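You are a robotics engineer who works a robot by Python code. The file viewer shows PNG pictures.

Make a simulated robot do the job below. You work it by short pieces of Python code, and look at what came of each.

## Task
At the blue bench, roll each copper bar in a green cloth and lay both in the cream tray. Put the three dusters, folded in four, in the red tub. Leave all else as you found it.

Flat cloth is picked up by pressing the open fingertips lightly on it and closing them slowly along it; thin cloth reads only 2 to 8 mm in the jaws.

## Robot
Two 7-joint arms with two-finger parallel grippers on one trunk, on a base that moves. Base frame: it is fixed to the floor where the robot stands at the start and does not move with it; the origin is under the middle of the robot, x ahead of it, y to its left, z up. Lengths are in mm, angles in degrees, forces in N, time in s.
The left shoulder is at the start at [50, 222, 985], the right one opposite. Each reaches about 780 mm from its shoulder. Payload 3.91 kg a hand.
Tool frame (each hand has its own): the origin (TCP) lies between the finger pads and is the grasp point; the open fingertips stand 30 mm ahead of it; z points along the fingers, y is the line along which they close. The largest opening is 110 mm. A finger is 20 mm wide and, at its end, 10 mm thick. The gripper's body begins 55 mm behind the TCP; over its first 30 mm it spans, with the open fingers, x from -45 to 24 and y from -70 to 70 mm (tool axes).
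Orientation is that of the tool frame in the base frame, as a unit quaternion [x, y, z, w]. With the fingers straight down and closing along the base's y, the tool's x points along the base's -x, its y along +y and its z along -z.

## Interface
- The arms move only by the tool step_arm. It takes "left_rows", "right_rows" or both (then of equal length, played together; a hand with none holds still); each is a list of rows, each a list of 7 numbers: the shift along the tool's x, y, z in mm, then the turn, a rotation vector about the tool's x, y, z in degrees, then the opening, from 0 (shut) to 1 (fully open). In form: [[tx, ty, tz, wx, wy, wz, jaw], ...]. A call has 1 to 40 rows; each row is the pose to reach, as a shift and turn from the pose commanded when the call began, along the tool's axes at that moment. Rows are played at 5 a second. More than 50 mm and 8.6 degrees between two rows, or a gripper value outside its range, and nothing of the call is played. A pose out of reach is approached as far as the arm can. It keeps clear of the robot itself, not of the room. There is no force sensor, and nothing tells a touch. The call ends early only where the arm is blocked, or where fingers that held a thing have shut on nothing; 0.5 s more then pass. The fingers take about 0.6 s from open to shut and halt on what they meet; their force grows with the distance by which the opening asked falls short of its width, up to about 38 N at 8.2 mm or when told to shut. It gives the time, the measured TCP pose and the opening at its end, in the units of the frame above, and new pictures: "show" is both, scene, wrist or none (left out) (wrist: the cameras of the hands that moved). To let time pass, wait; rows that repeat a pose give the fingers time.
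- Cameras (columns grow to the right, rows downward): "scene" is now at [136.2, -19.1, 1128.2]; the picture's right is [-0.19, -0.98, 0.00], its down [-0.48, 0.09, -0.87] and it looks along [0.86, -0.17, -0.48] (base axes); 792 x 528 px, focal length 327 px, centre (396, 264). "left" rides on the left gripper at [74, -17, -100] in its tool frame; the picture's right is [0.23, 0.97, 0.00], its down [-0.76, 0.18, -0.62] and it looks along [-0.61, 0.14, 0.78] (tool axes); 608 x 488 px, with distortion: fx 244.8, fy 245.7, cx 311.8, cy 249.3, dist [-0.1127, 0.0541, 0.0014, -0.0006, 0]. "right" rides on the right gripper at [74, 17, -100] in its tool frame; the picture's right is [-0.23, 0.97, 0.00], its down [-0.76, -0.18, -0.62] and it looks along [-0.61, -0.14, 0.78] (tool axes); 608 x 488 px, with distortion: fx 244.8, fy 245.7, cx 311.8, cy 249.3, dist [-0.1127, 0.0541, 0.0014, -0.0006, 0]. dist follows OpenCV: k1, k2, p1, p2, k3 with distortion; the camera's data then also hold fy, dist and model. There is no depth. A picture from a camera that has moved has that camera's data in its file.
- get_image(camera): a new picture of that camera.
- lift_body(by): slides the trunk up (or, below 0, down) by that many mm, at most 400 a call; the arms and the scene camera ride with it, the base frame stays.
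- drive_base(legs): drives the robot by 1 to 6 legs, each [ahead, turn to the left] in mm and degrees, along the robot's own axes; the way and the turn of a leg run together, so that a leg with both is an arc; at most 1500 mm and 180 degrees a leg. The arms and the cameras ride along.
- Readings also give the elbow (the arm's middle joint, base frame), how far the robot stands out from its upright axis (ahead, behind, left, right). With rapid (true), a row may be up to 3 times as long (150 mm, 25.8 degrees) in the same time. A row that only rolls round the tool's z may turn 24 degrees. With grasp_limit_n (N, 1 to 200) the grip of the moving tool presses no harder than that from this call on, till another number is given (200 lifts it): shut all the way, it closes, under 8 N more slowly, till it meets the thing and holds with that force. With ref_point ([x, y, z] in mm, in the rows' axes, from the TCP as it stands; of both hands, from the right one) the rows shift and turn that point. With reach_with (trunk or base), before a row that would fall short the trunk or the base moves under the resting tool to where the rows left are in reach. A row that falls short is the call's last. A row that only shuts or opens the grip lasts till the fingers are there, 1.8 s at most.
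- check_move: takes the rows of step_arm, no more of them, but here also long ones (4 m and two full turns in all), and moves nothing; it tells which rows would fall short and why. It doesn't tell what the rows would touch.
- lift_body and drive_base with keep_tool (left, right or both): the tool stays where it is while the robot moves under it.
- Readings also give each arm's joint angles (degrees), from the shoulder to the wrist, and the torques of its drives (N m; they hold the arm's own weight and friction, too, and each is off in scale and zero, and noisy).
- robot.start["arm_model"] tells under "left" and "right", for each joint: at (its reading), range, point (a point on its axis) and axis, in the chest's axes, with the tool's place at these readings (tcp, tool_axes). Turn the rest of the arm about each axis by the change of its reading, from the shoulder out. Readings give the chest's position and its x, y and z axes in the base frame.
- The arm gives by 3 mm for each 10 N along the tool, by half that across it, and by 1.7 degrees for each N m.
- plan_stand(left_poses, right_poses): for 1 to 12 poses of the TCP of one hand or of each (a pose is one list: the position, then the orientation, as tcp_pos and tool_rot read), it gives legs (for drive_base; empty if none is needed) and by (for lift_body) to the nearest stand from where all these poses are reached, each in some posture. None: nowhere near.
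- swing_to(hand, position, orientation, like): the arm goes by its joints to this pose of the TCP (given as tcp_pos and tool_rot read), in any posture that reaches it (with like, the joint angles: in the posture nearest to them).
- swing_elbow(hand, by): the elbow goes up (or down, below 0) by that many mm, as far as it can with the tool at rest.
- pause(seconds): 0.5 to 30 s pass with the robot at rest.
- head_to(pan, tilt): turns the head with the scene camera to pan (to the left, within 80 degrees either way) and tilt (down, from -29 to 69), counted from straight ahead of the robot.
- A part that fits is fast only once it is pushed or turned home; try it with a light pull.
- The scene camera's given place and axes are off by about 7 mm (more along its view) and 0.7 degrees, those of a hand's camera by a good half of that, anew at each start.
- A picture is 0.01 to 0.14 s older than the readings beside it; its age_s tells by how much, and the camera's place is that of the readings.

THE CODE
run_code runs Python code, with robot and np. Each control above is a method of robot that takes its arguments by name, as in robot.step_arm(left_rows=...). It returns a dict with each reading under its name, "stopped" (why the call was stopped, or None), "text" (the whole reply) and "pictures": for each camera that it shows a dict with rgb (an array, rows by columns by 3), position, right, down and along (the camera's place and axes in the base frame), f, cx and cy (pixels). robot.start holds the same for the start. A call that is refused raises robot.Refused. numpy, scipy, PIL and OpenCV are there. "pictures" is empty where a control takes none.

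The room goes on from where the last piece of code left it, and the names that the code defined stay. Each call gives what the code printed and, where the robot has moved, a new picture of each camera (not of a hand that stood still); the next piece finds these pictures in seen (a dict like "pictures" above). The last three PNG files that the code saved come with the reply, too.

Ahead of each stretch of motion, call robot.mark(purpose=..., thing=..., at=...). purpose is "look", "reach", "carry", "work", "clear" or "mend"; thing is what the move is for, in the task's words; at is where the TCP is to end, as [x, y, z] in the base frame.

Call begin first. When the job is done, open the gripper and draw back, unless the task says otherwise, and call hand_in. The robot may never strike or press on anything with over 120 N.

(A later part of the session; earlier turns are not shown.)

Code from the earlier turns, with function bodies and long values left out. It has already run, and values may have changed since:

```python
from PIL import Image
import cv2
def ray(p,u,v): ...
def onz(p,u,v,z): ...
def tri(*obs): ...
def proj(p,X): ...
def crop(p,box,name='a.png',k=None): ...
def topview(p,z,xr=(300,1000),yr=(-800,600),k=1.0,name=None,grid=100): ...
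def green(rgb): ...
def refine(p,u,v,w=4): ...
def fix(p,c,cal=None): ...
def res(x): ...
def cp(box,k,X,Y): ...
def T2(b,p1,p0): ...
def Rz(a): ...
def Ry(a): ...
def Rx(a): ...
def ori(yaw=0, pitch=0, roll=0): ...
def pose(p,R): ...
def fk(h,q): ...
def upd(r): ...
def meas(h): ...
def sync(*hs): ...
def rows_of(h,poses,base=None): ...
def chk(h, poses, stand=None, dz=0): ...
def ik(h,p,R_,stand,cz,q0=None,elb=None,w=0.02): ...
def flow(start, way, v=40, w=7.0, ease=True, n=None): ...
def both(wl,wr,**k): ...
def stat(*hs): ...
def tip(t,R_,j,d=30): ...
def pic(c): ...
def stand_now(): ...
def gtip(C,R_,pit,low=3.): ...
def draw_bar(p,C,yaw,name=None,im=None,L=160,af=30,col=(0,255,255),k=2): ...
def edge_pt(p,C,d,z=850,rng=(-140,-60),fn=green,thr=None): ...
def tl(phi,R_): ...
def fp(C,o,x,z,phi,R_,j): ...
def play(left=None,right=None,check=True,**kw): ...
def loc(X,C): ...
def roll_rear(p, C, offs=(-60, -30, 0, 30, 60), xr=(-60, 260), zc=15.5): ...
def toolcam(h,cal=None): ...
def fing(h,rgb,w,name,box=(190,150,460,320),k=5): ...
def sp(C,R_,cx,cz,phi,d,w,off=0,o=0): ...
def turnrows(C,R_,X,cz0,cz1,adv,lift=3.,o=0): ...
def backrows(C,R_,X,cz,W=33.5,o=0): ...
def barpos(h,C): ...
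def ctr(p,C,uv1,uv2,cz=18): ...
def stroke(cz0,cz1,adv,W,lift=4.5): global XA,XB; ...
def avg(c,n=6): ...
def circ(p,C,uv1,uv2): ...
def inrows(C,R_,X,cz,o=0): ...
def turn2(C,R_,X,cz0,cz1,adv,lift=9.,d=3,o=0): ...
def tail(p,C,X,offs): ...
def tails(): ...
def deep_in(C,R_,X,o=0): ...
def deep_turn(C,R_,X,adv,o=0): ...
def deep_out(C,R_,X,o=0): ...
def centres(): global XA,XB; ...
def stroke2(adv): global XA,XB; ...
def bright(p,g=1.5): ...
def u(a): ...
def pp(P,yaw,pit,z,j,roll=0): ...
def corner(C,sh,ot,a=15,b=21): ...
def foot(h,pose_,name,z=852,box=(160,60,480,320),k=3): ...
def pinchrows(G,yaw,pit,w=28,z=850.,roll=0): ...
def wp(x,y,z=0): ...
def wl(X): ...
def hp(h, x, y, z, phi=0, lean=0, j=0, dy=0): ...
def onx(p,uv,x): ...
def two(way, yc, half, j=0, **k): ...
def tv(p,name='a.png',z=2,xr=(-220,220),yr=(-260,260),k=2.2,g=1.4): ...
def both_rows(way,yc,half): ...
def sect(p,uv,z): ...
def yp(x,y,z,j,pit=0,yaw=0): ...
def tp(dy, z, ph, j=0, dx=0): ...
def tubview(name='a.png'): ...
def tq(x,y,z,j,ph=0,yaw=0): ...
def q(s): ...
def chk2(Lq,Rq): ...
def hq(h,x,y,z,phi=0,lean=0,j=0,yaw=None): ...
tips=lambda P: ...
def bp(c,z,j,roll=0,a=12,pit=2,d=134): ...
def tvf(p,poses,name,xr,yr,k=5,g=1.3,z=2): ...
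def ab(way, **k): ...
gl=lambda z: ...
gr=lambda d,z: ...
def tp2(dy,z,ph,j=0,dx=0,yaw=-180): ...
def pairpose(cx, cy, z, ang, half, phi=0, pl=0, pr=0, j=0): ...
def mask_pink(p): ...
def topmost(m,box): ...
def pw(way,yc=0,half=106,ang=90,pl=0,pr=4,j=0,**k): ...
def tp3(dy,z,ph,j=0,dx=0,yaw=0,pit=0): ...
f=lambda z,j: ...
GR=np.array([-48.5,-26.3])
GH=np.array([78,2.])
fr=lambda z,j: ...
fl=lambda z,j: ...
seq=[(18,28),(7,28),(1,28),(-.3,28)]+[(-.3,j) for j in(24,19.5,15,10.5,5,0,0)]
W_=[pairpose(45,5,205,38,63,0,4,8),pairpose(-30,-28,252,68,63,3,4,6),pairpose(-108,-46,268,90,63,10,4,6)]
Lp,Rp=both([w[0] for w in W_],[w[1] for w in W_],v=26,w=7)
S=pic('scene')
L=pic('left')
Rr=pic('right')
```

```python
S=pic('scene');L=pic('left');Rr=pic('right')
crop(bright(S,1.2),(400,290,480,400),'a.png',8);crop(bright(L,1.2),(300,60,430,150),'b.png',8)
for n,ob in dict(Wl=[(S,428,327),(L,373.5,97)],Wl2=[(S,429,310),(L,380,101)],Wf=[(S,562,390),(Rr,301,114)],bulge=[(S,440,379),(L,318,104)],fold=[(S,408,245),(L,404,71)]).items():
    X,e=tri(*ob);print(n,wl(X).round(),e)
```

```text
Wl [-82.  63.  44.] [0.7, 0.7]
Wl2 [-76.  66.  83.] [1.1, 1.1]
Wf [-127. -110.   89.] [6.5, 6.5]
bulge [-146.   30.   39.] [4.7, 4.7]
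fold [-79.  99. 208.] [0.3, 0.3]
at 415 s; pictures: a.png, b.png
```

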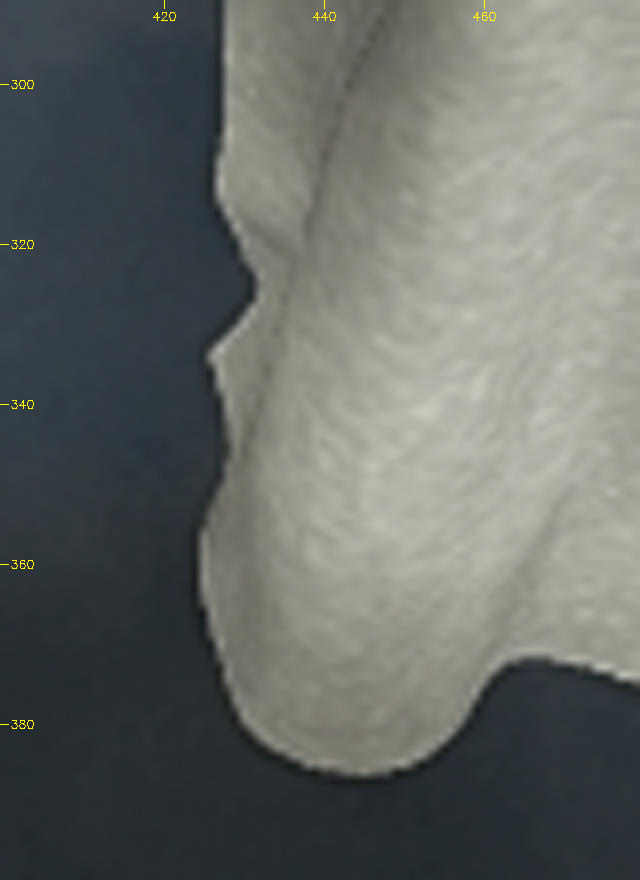

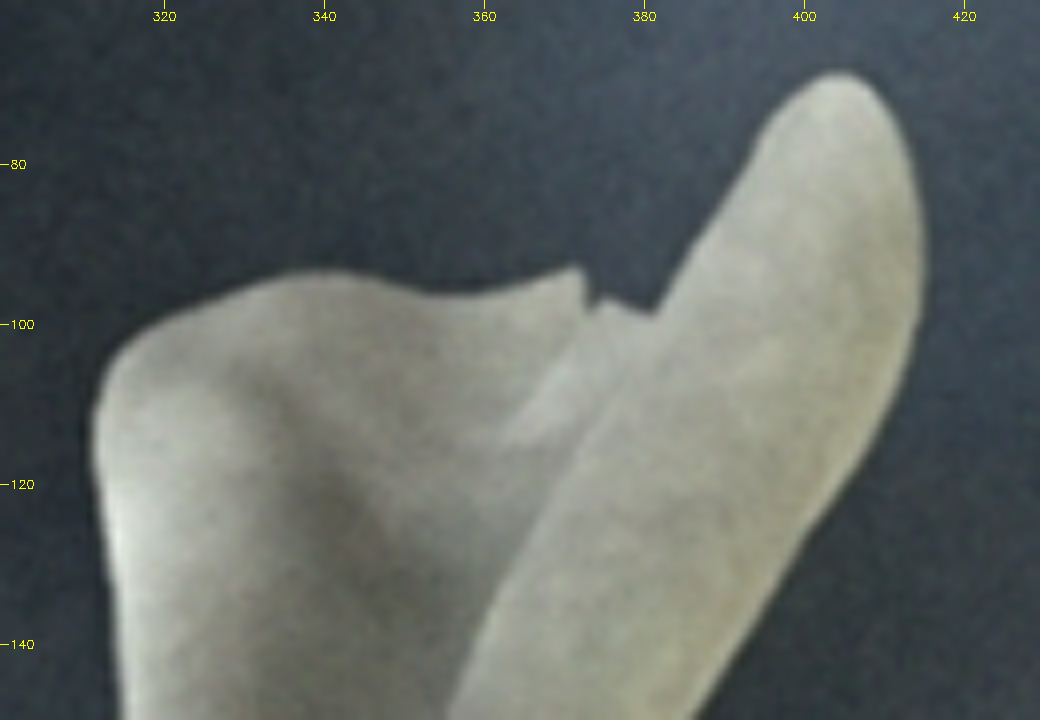

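```python
W_=[pairpose(x,y,z,ang,63,ph,4,6) for x,y,z,ang,ph in[(-108,-12,246,90,10),(-100,-18,227,90,9),(-76,-42,219,90,8),(-35,-55,206,90,6),(15,-56,166,90,3),(75,-52,100,90,-2),(132,-48,28,90,-6)]]
Lp,Rp=both([w[0] for w in W_],[w[1] for w in W_],v=22,w=7)
print(len(Lp),chk2(Lp,Rp))
robot.mark(purpose='work',thing='white duster',at=[float(v) for v in Lp[-1][0]])
play(Lp,Rp)
S=pic('scene');L=pic('left');Rr=pic('right')
tv(S,'a.png',xr=(-130,200),yr=(-200,200),k=3,g=1.2);tv(L,'b.png',xr=(-130,200),yr=(-200,200),k=3,g=1.0);
```

```text
20 every row is in reach
left t 419.2 tcp [ 730.4 -153.2  906.7] err [ 0.6  0.1 -1.1] [0.3 0.4 0. ] w 2.2 q [83, 10, -104, 67, 86, -67, -31] chest z 1222.1
right t 419.2 tcp [ 719.8 -284.3  907. ] err [ 0.5 -0.2 -0.7] [-0.3  0.  -0.4] w 1.8 q [75, 27, -90, 78, 77, -72, -39] chest z 1222.1
at 419 s; pictures: scene, right, left, a.png, b.png
```

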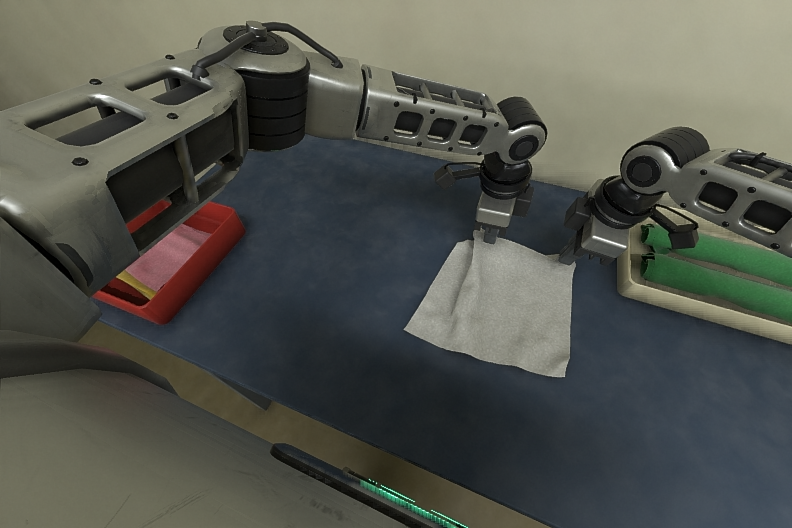

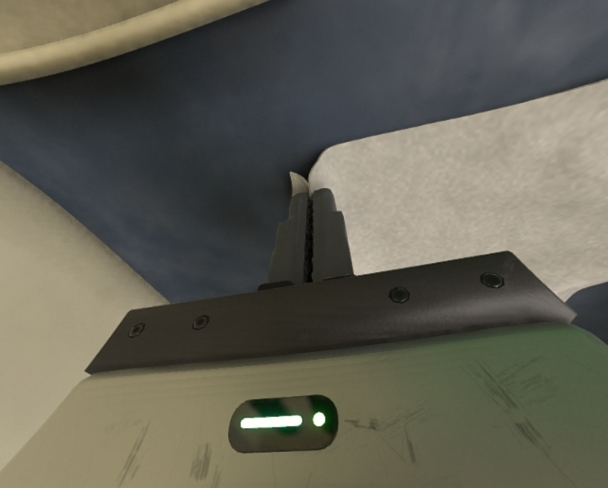

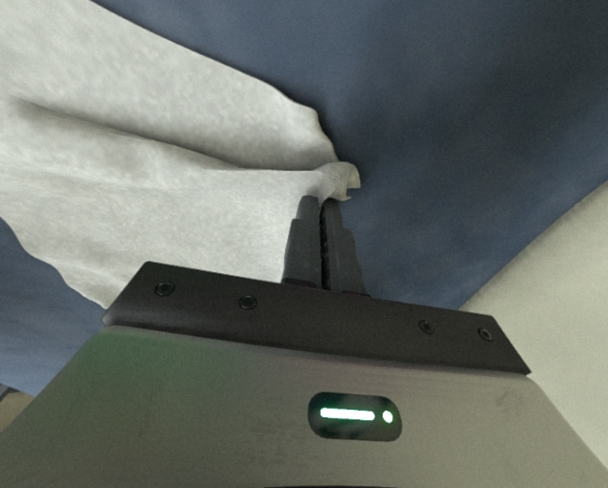

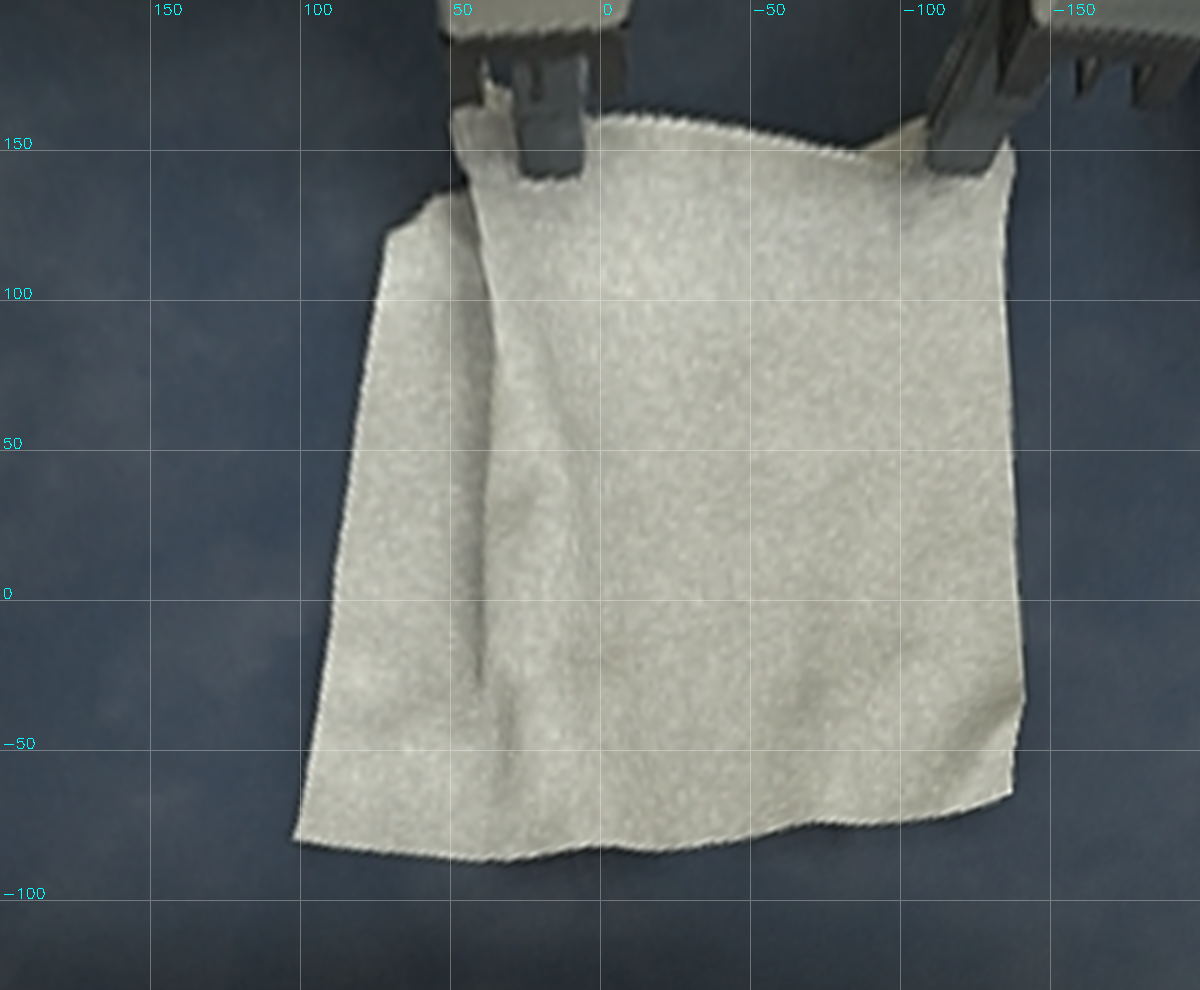

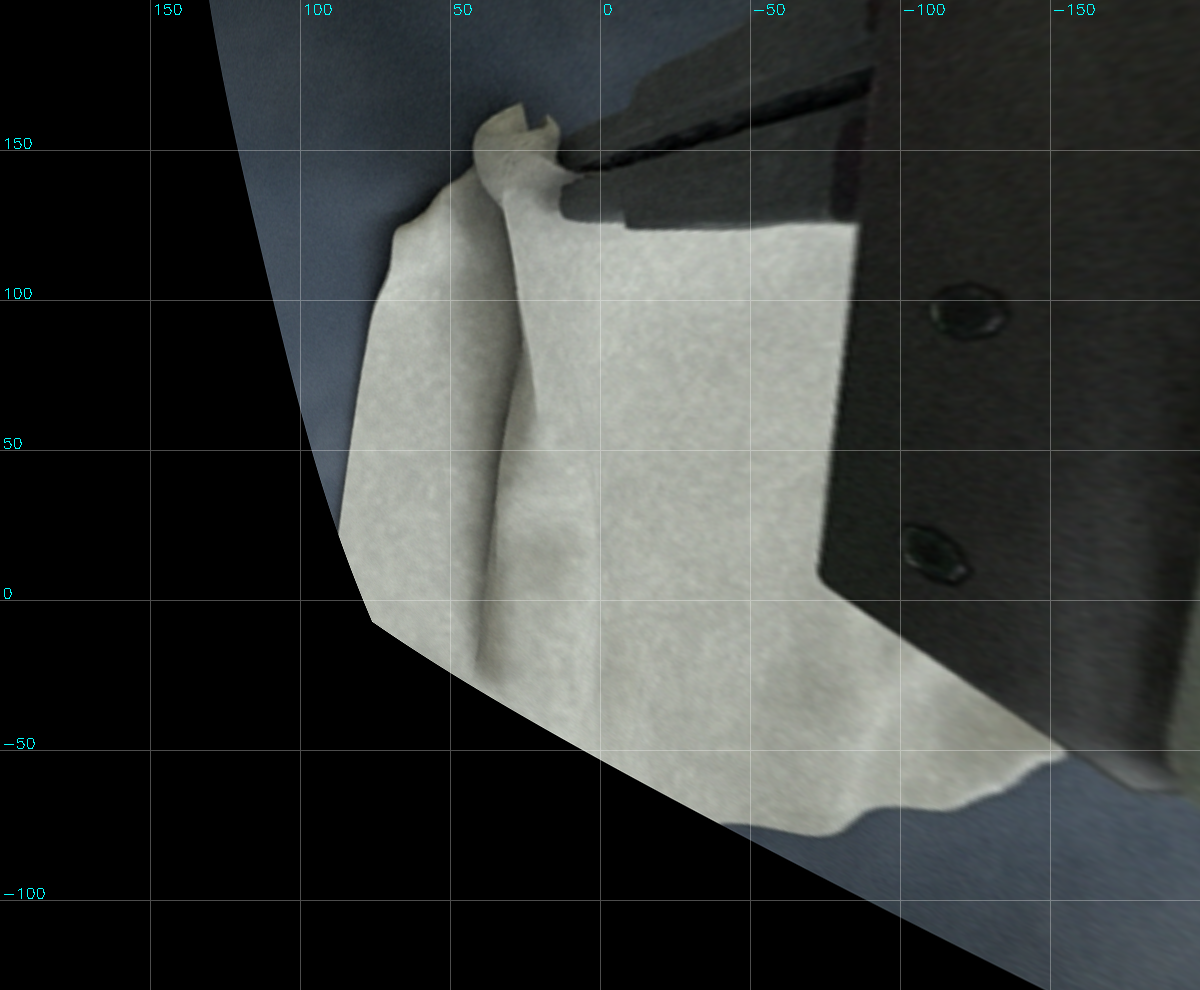

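```python
GL=np.array([-58,81.]);GR=np.array([-45,-119.])
fl=lambda z,j:yp(GL[0],GL[1],z,j,3,-96);fr=lambda z,j:yp(GR[0],GR[1],z,j,3,96)
W_=[pairpose(137,-48,z,90,63,-6,4,6,j) for z,j in[(20,0),(20,14),(26,26)]]
Lp=[w[0] for w in W_];Rp=[w[1] for w in W_]
a=flow(Lp[-1],[yp(115,22,62,28,3,-91),yp(20,62,62,28,3,-94),fl(34,28)],v=34);b=flow(Rp[-1],[yp(115,-113,62,28,4,91),yp(25,-118,62,28,3,94),fr(34,28)],v=34,n=len(a))
robot.mark(purpose='reach',thing='white duster',at=[float(v) for v in fl(0,0)[0]])
play(Lp+a,Rp+b)
L=pic('left');Rr=pic('right');S=pic('scene')
Image.fromarray(np.hstack([tvf(L,[fl(0,28)],None,(-110,10),(30,130),k=6,g=1.0),tvf(Rr,[fr(0,28)],None,(-110,10),(-170,-70),k=6,g=1.2)])).save('a.png')
tv(S,'b.png',xr=(-130,200),yr=(-200,200),k=3,g=1.2);
```

```text
left t 422.1 tcp [548.9 -72.4 913.6] err [-0.1  0.7 -0.9] [-0.2 -0.   0.4] w 29.2 q [85, 32, -110, 118, 76, -69, -8] chest z 1223.3
right t 422.1 tcp [ 545.9 -276.2  914.1] err [ 0.3  0.4 -0.4] [-0.2 -0.1 -0.3] w 28.8 q [73, 41, -95, 118, 72, -79, -18] chest z 1223.3
at 422 s; pictures: scene, right, left, a.png, b.png
```

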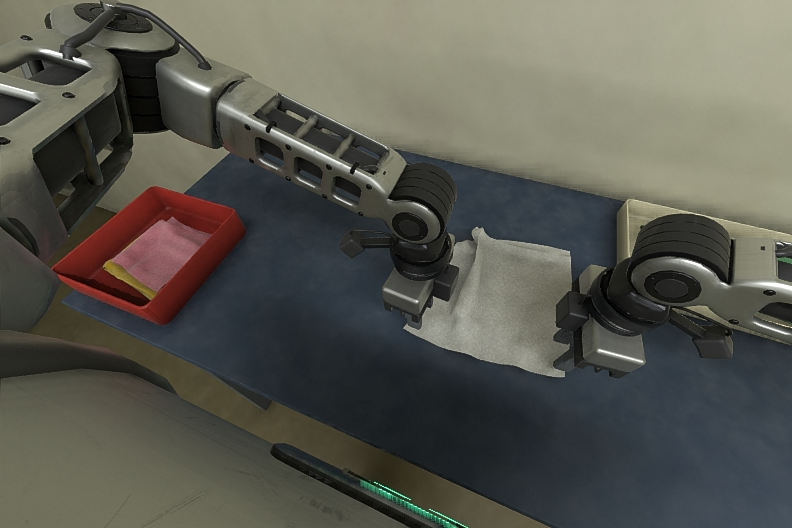

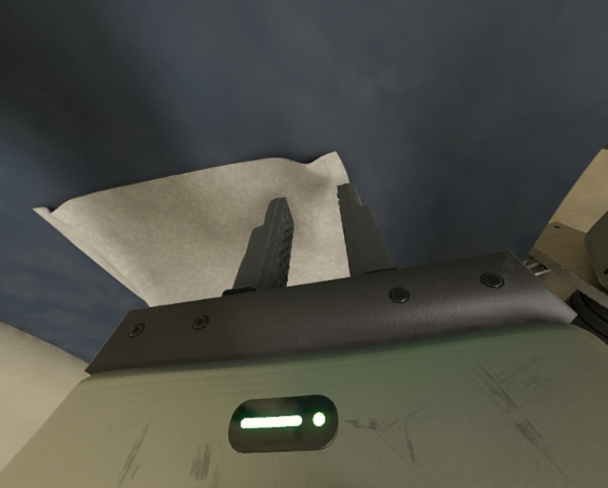

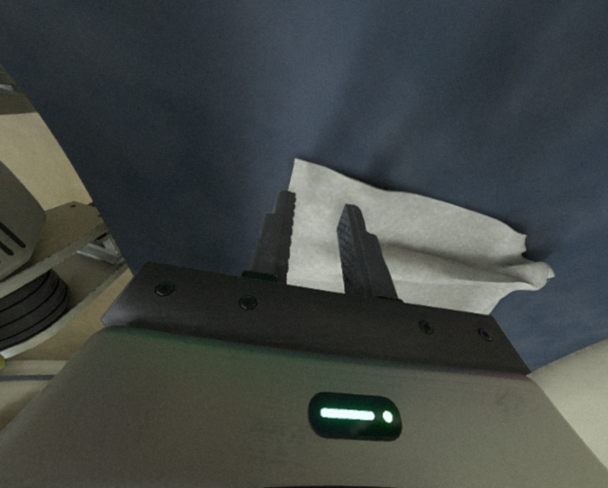

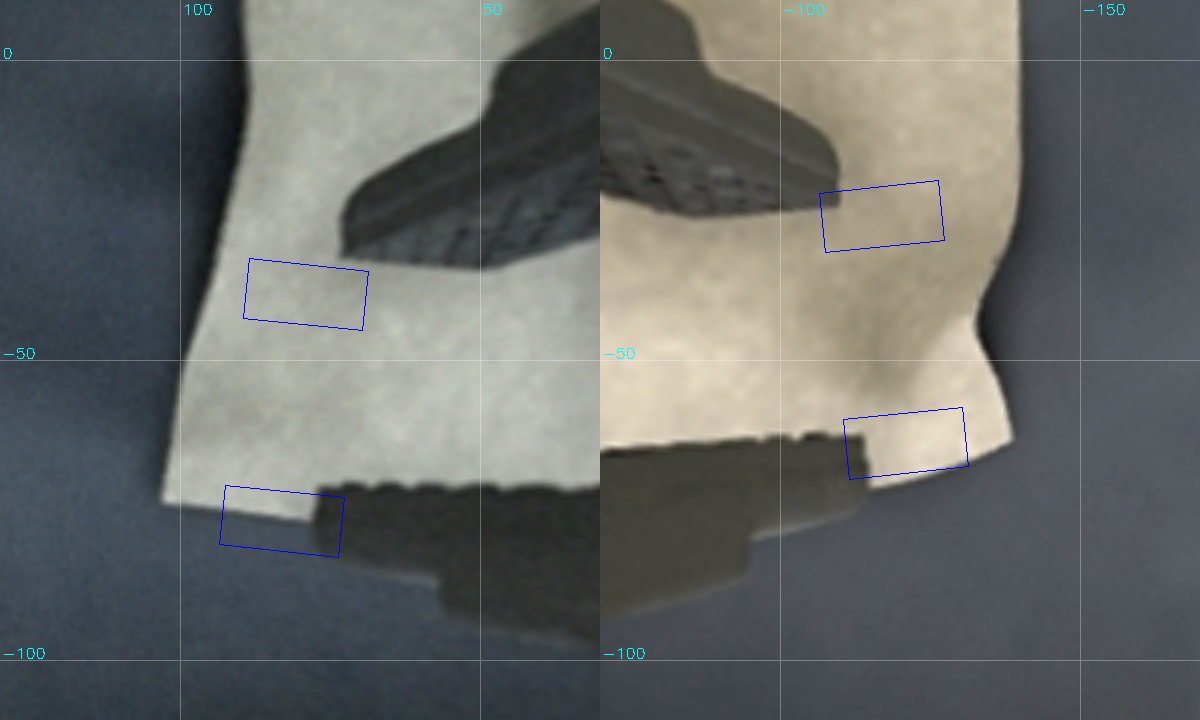

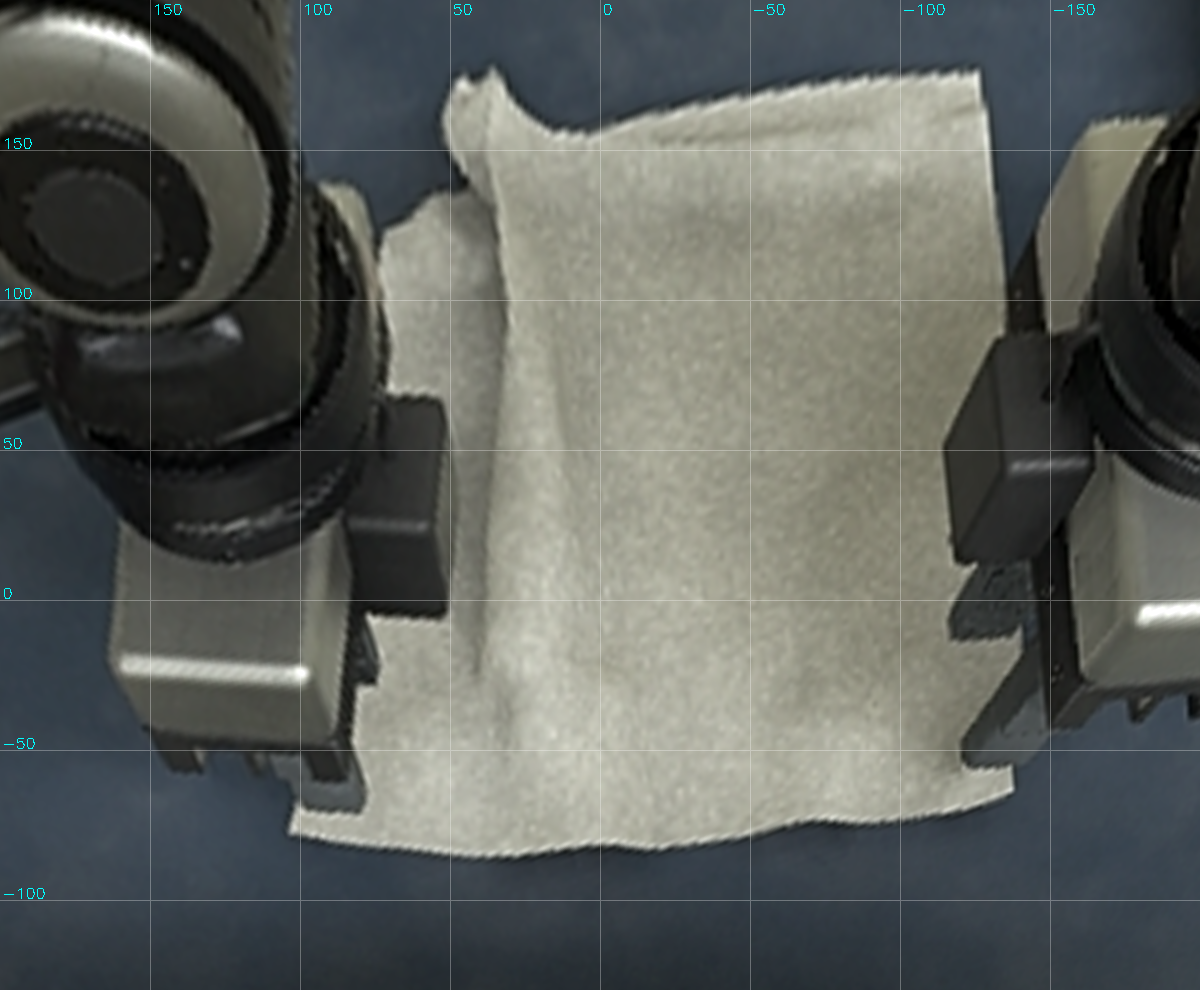

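```python
GL=np.array([-52.5,81.5]);GR=np.array([-44,-117.])
fl=lambda z,j:yp(GL[0],GL[1],z,j,3,-96);fr=lambda z,j:yp(GR[0],GR[1],z,j,3,99)
play([fl(*s) for s in seq],[fr(*s) for s in seq])
L=pic('left');Rr=pic('right')
Image.fromarray(np.hstack([cv2.resize(bright(x,g)['rgb'][110:280,220:440],None,fx=3,fy=3,interpolation=cv2.INTER_CUBIC) for x,g in((L,1.1),(Rr,1.4))])).save('a.png')
W_=[pairpose(-45,-17,35,92,101,0,3,3),pairpose(-45,-14,140,91,102,2,3,3),pairpose(-75,-8,230,90,103,6,3,3),pairpose(-105,-4,278,90,104,10,3,3)]
Lp,Rp=both([w[0] for w in W_],[w[1] for w in W_],v=32,w=7)
print(len(Lp),chk2(Lp,Rp))
```

```text
left t 430.0 tcp [554.5 -73.  882.1] err [0.  0.  1.9] [ 0.1 -0.1 -0.1] w 2.2 q [81, 31, -111, 114, 72, -67, -9] chest z 1223.3
right t 430.0 tcp [ 547.2 -274.2  882.1] err [0.3 0.5 1.9] [-0.3 -0.2  0.1] w 2.2 q [70, 40, -97, 114, 68, -76, -22] chest z 1223.3
12 every row is in reach
at 430 s; pictures: scene, right, left, a.png
```

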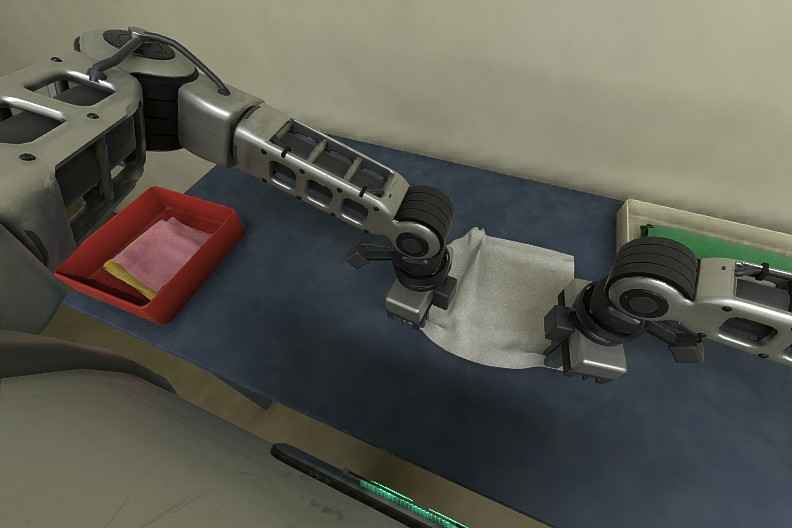

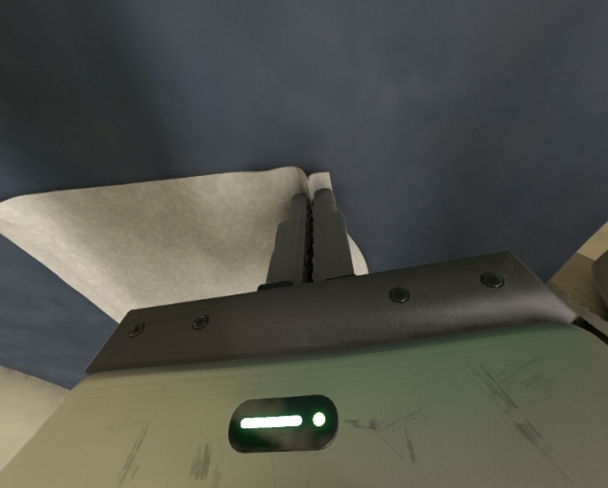

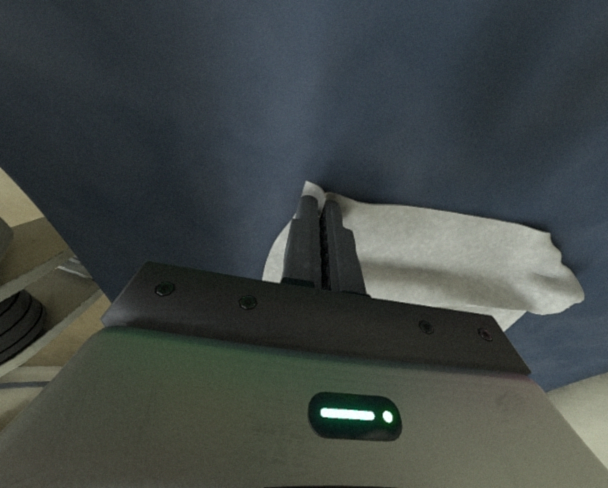

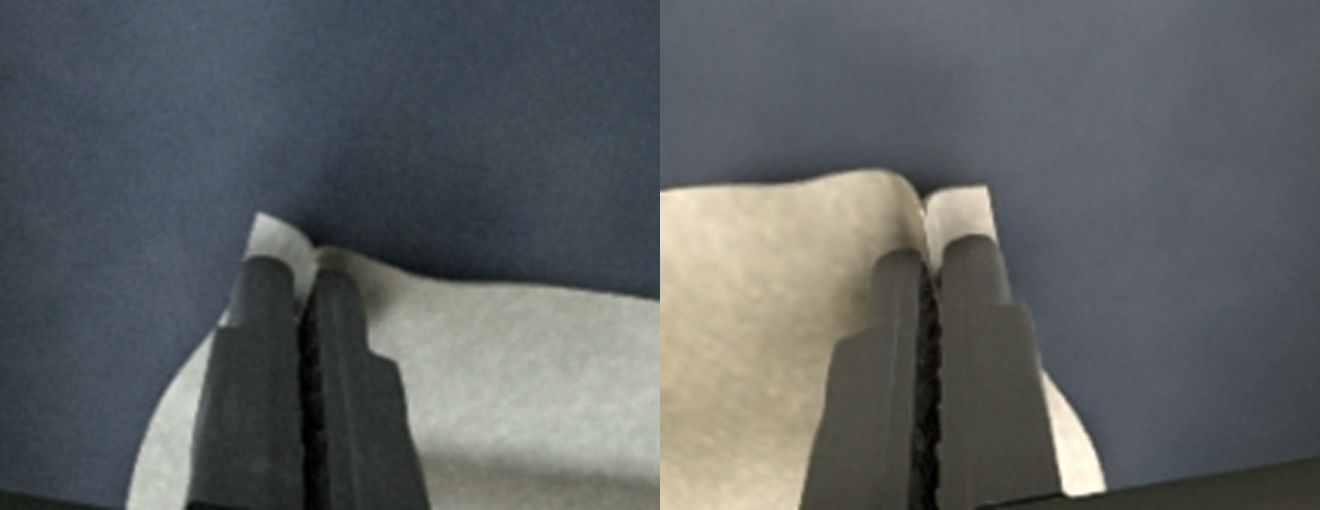

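```python
W_=[pairpose(-45,-17,35,92,100,0,3,3),pairpose(-45,-14,140,91,101,2,3,3),pairpose(-75,-8,230,90,102,6,3,3),pairpose(-105,-4,278,90,103,10,3,3)]
Lp,Rp=both([w[0] for w in W_],[w[1] for w in W_],v=30,w=7)
robot.mark(purpose='work',thing='white duster',at=[float(v) for v in Rp[-1][0]])
play(Lp,Rp)
S=pic('scene');L=pic('left');Rr=pic('right')
crop(bright(S,1.2),(330,180,720,450),'a.png',3);crop(bright(L,1.1),(200,40,480,300),'b.png',3);crop(bright(Rr,1.3),(200,40,480,300),'c.png',3)
```

```text
left t 432.9 tcp [ 509.4  -51.5 1157.5] err [ 0.8  0.3 -0. ] [-0.1  0.   0. ] w 2.2 q [110, 39, -86, 121, 122, -94, -5] chest z 1221.8
right t 432.9 tcp [ 492.3 -259.5 1157.1] err [ 0.5  0.7 -0.4] [-0.3  0.1 -0.2] w 2.2 q [99, 38, -73, 121, 118, -103, -1] chest z 1221.8
at 434 s; pictures: scene, right, left, a.png, b.png, c.png
```

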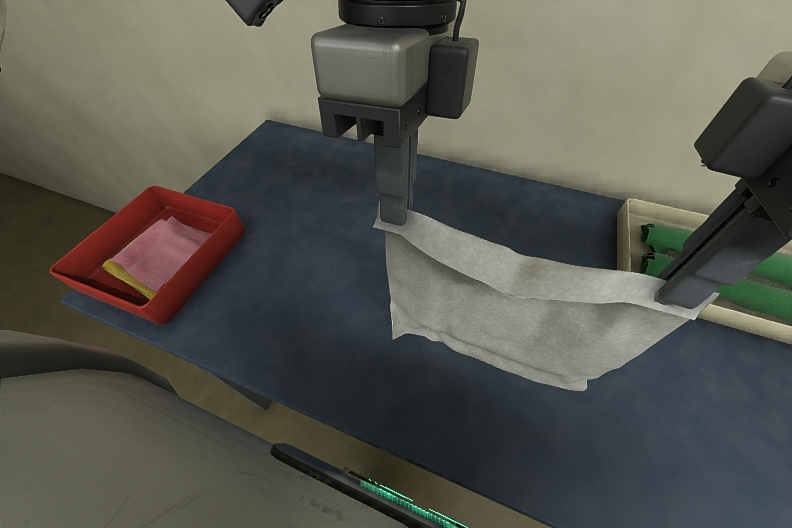

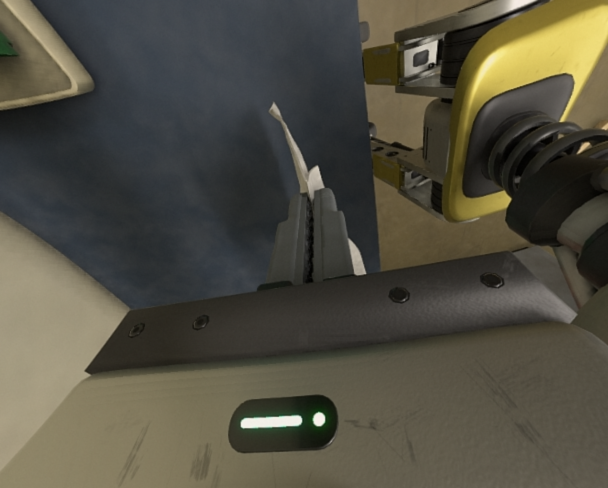

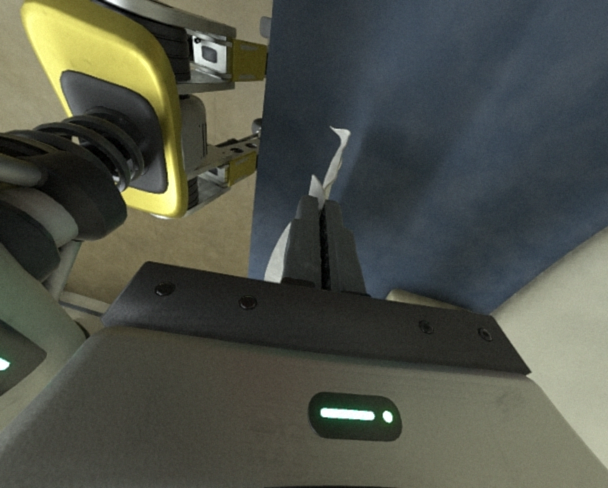

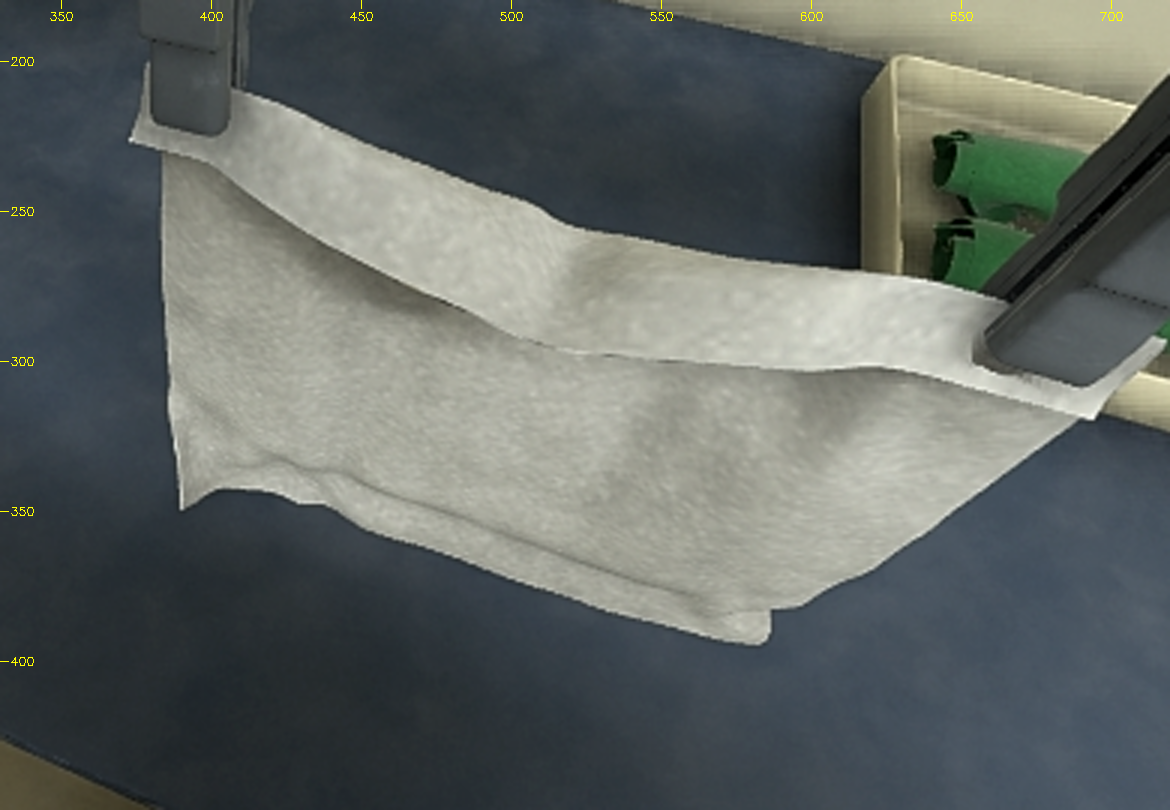

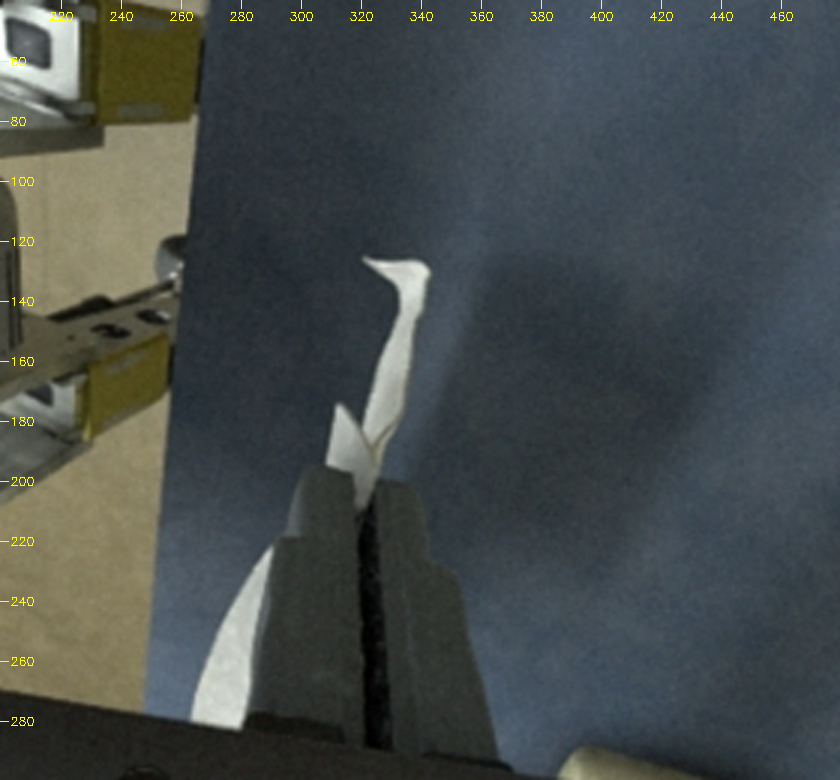

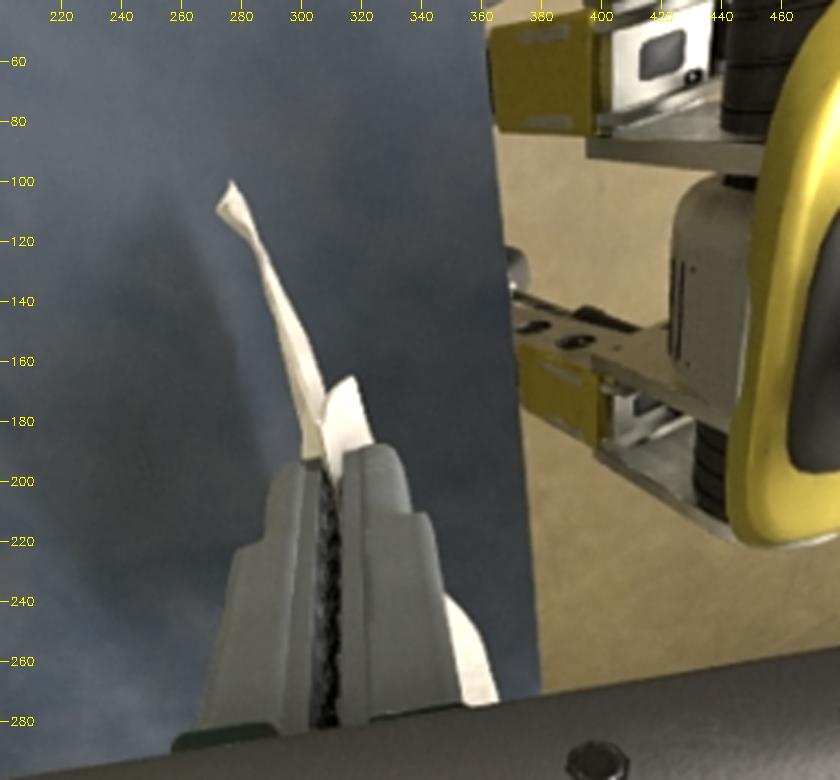

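```python
S=pic('scene');L=pic('left');Rr=pic('right')
crop(bright(S,1.2),(370,310,610,410),'a.png',6)
Image.fromarray(np.hstack([cv2.resize(bright(L,1.2)['rgb'][100:160,300:360],None,fx=10,fy=10,interpolation=cv2.INTER_CUBIC),cv2.resize(bright(Rr,1.3)['rgb'][80:140,250:310],None,fx=10,fy=10,interpolation=cv2.INTER_CUBIC)])).save('b.png')
```

```text
at 435 s; pictures: a.png, b.png
```

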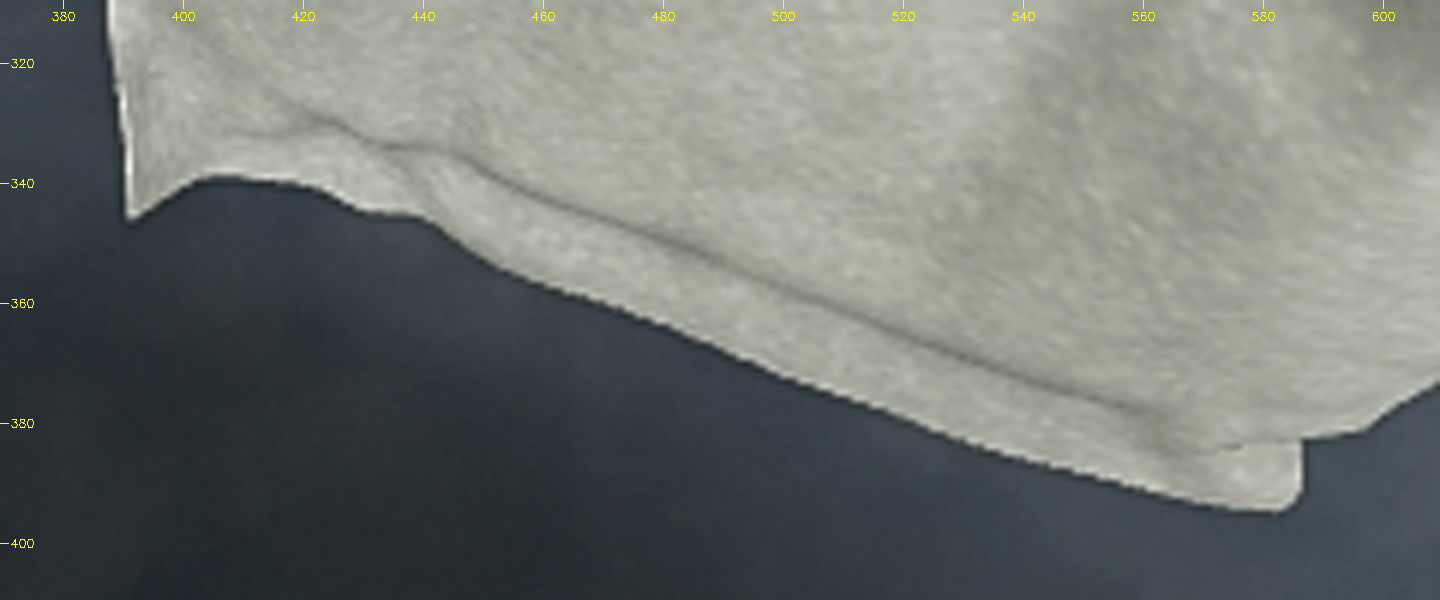

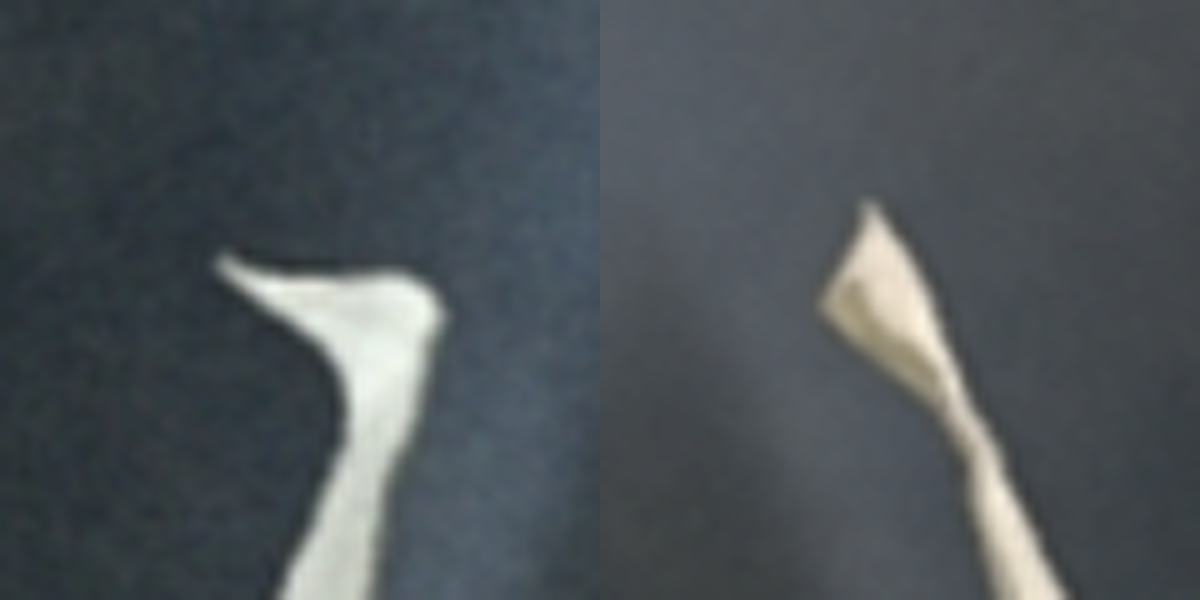

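```python
import inspect
stat()
```

```text
left t 432.9 tcp [ 509.4  -51.5 1157.5] err [ 0.8  0.3 -0. ] [-0.1  0.   0. ] w 2.2 q [110, 39, -86, 121, 122, -94, -5] chest z 1221.8
right t 432.9 tcp [ 492.3 -259.5 1157.1] err [ 0.5  0.7 -0.4] [-0.3  0.1 -0.2] w 2.2 q [99, 38, -73, 121, 118, -103, -1] chest z 1221.8
at 435 s; pictures: none, as the robot has not moved
```

```python
S=pic('scene');L=pic('left');Rr=pic('right')
Image.fromarray(bright(S)['rgb']).resize((1584,1056),Image.BICUBIC).save('a.png')
Image.fromarray(np.hstack([bright(L)['rgb'],bright(Rr)['rgb']])).save('b.png')
print(wl(tri((S,391,346),(L,322,126))[0]),wl(tri((S,586,394),(Rr,276.5,100))[0]))
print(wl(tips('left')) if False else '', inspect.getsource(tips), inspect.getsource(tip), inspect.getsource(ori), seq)
```

```text
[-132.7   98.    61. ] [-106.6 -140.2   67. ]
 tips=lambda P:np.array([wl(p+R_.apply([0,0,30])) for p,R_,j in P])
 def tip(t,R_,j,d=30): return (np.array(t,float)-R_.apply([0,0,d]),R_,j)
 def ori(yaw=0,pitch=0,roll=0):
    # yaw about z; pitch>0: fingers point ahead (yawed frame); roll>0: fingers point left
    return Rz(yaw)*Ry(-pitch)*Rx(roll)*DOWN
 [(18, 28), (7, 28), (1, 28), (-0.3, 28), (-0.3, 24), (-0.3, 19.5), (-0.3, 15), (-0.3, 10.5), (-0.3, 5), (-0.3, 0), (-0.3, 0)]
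at 435 s; pictures: a.png, b.png
```

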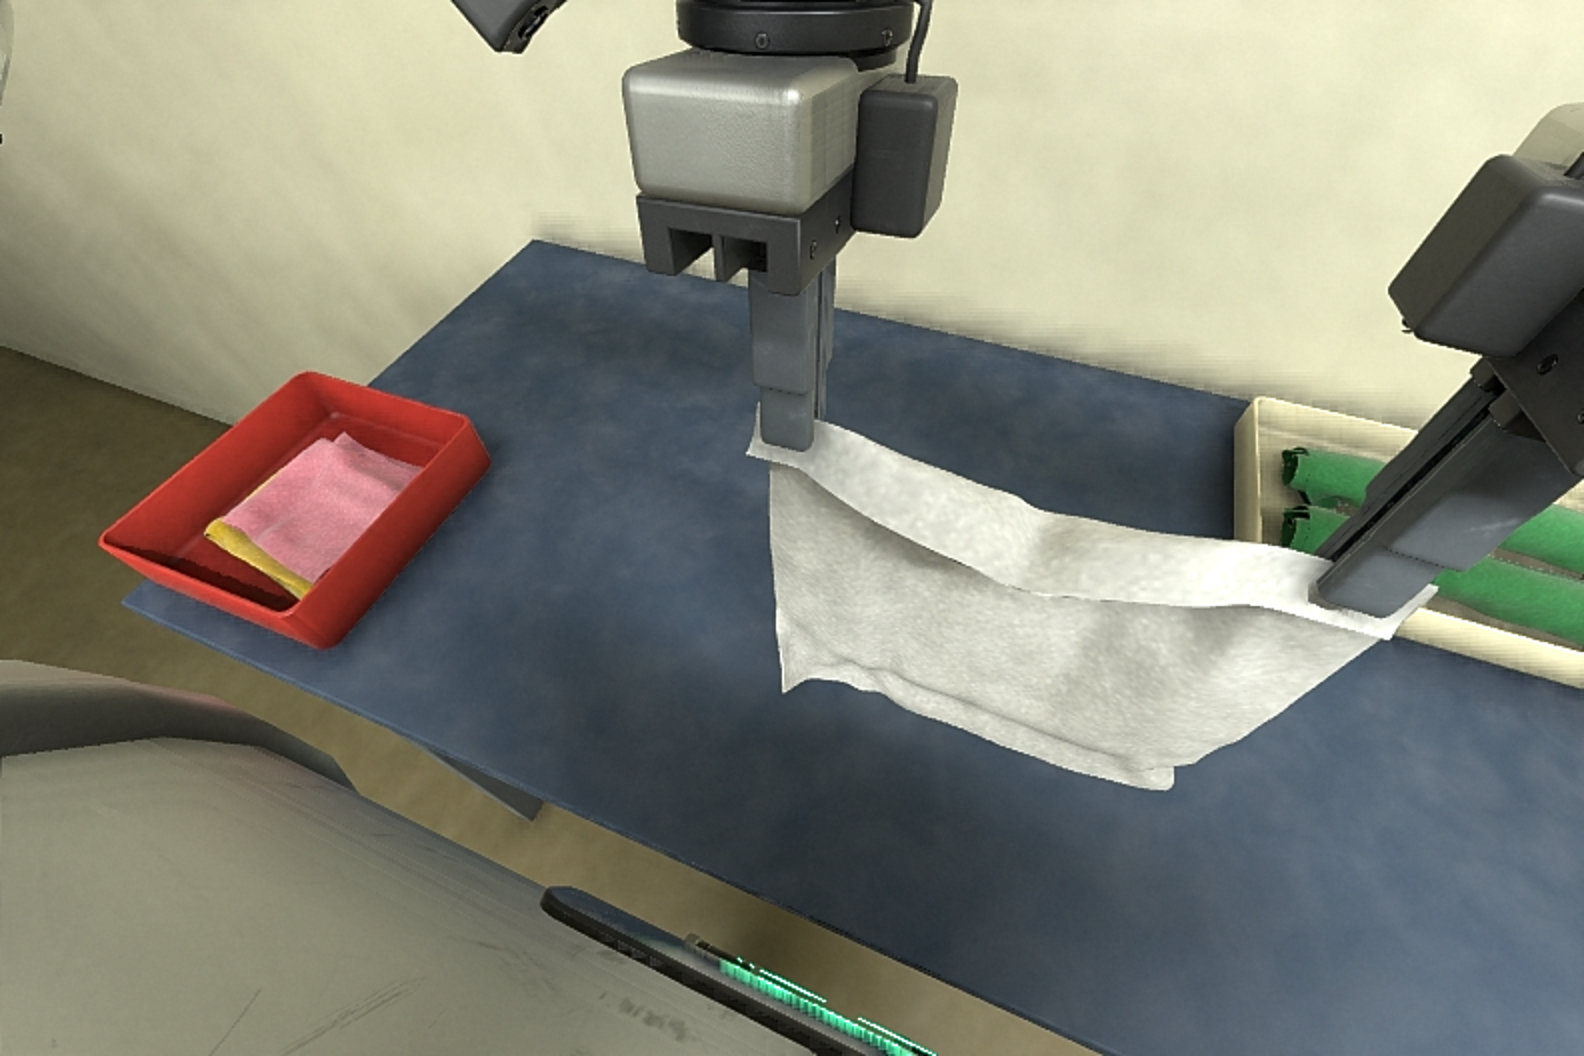

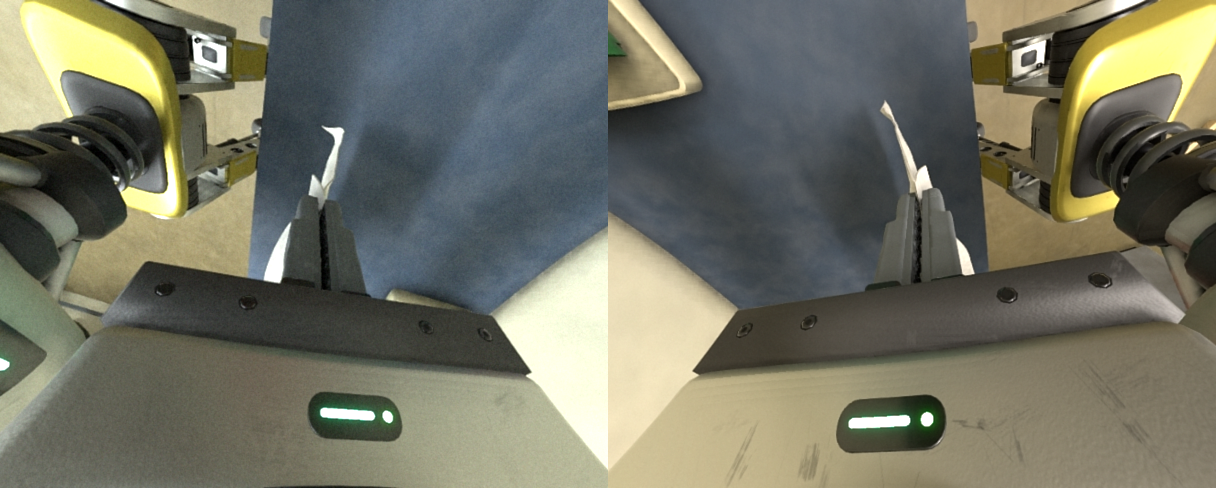

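```python
Lp,Rp=pw([(-106,241,10),(-96,215,9),(-60,203,7),(-20,188,4),(32,144,2),(88,91,0)],yc=-4,half=105,pl=3,pr=3,v=20)
robot.mark(purpose='work',thing='white duster',at=Lp[-1][0].tolist())
play(Lp,Rp);stat()
S=pic('scene');L=pic('left');Rr=pic('right')
tv(S,'a.png',xr=(-150,200),yr=(-200,200),k=3)
Image.fromarray(np.hstack([tv(L,None,xr=(-150,200),yr=(-180,180),k=2.2),tv(Rr,None,xr=(-150,200),yr=(-180,180),k=2.2)])).save('b.png')
```

```text
left t 438.8 tcp [696.  -64.7 969.9] err [ 0.1  0.1 -1.1] [-0.2  0.3 -0.1] w 2.2 q [89, 28, -100, 87, 91, -77, -31] chest z 1222.5
right t 438.8 tcp [ 679.3 -277.9  970.5] err [ 0.5 -0.6 -0.5] [ 0.1 -0.  -0.1] w 2.2 q [80, 30, -87, 88, 83, -85, -32] chest z 1222.5
left t 438.8 tcp [696.  -64.7 969.9] err [ 0.1  0.1 -1.1] [-0.2  0.3 -0.1] w 2.2 q [89, 28, -100, 87, 91, -77, -31] chest z 1222.5
right t 438.8 tcp [ 679.3 -277.9  970.5] err [ 0.5 -0.6 -0.5] [ 0.1 -0.  -0.1] w 2.2 q [80, 30, -87, 88, 83, -85, -32] chest z 1222.5
at 439 s; pictures: scene, right, left, a.png, b.png
```

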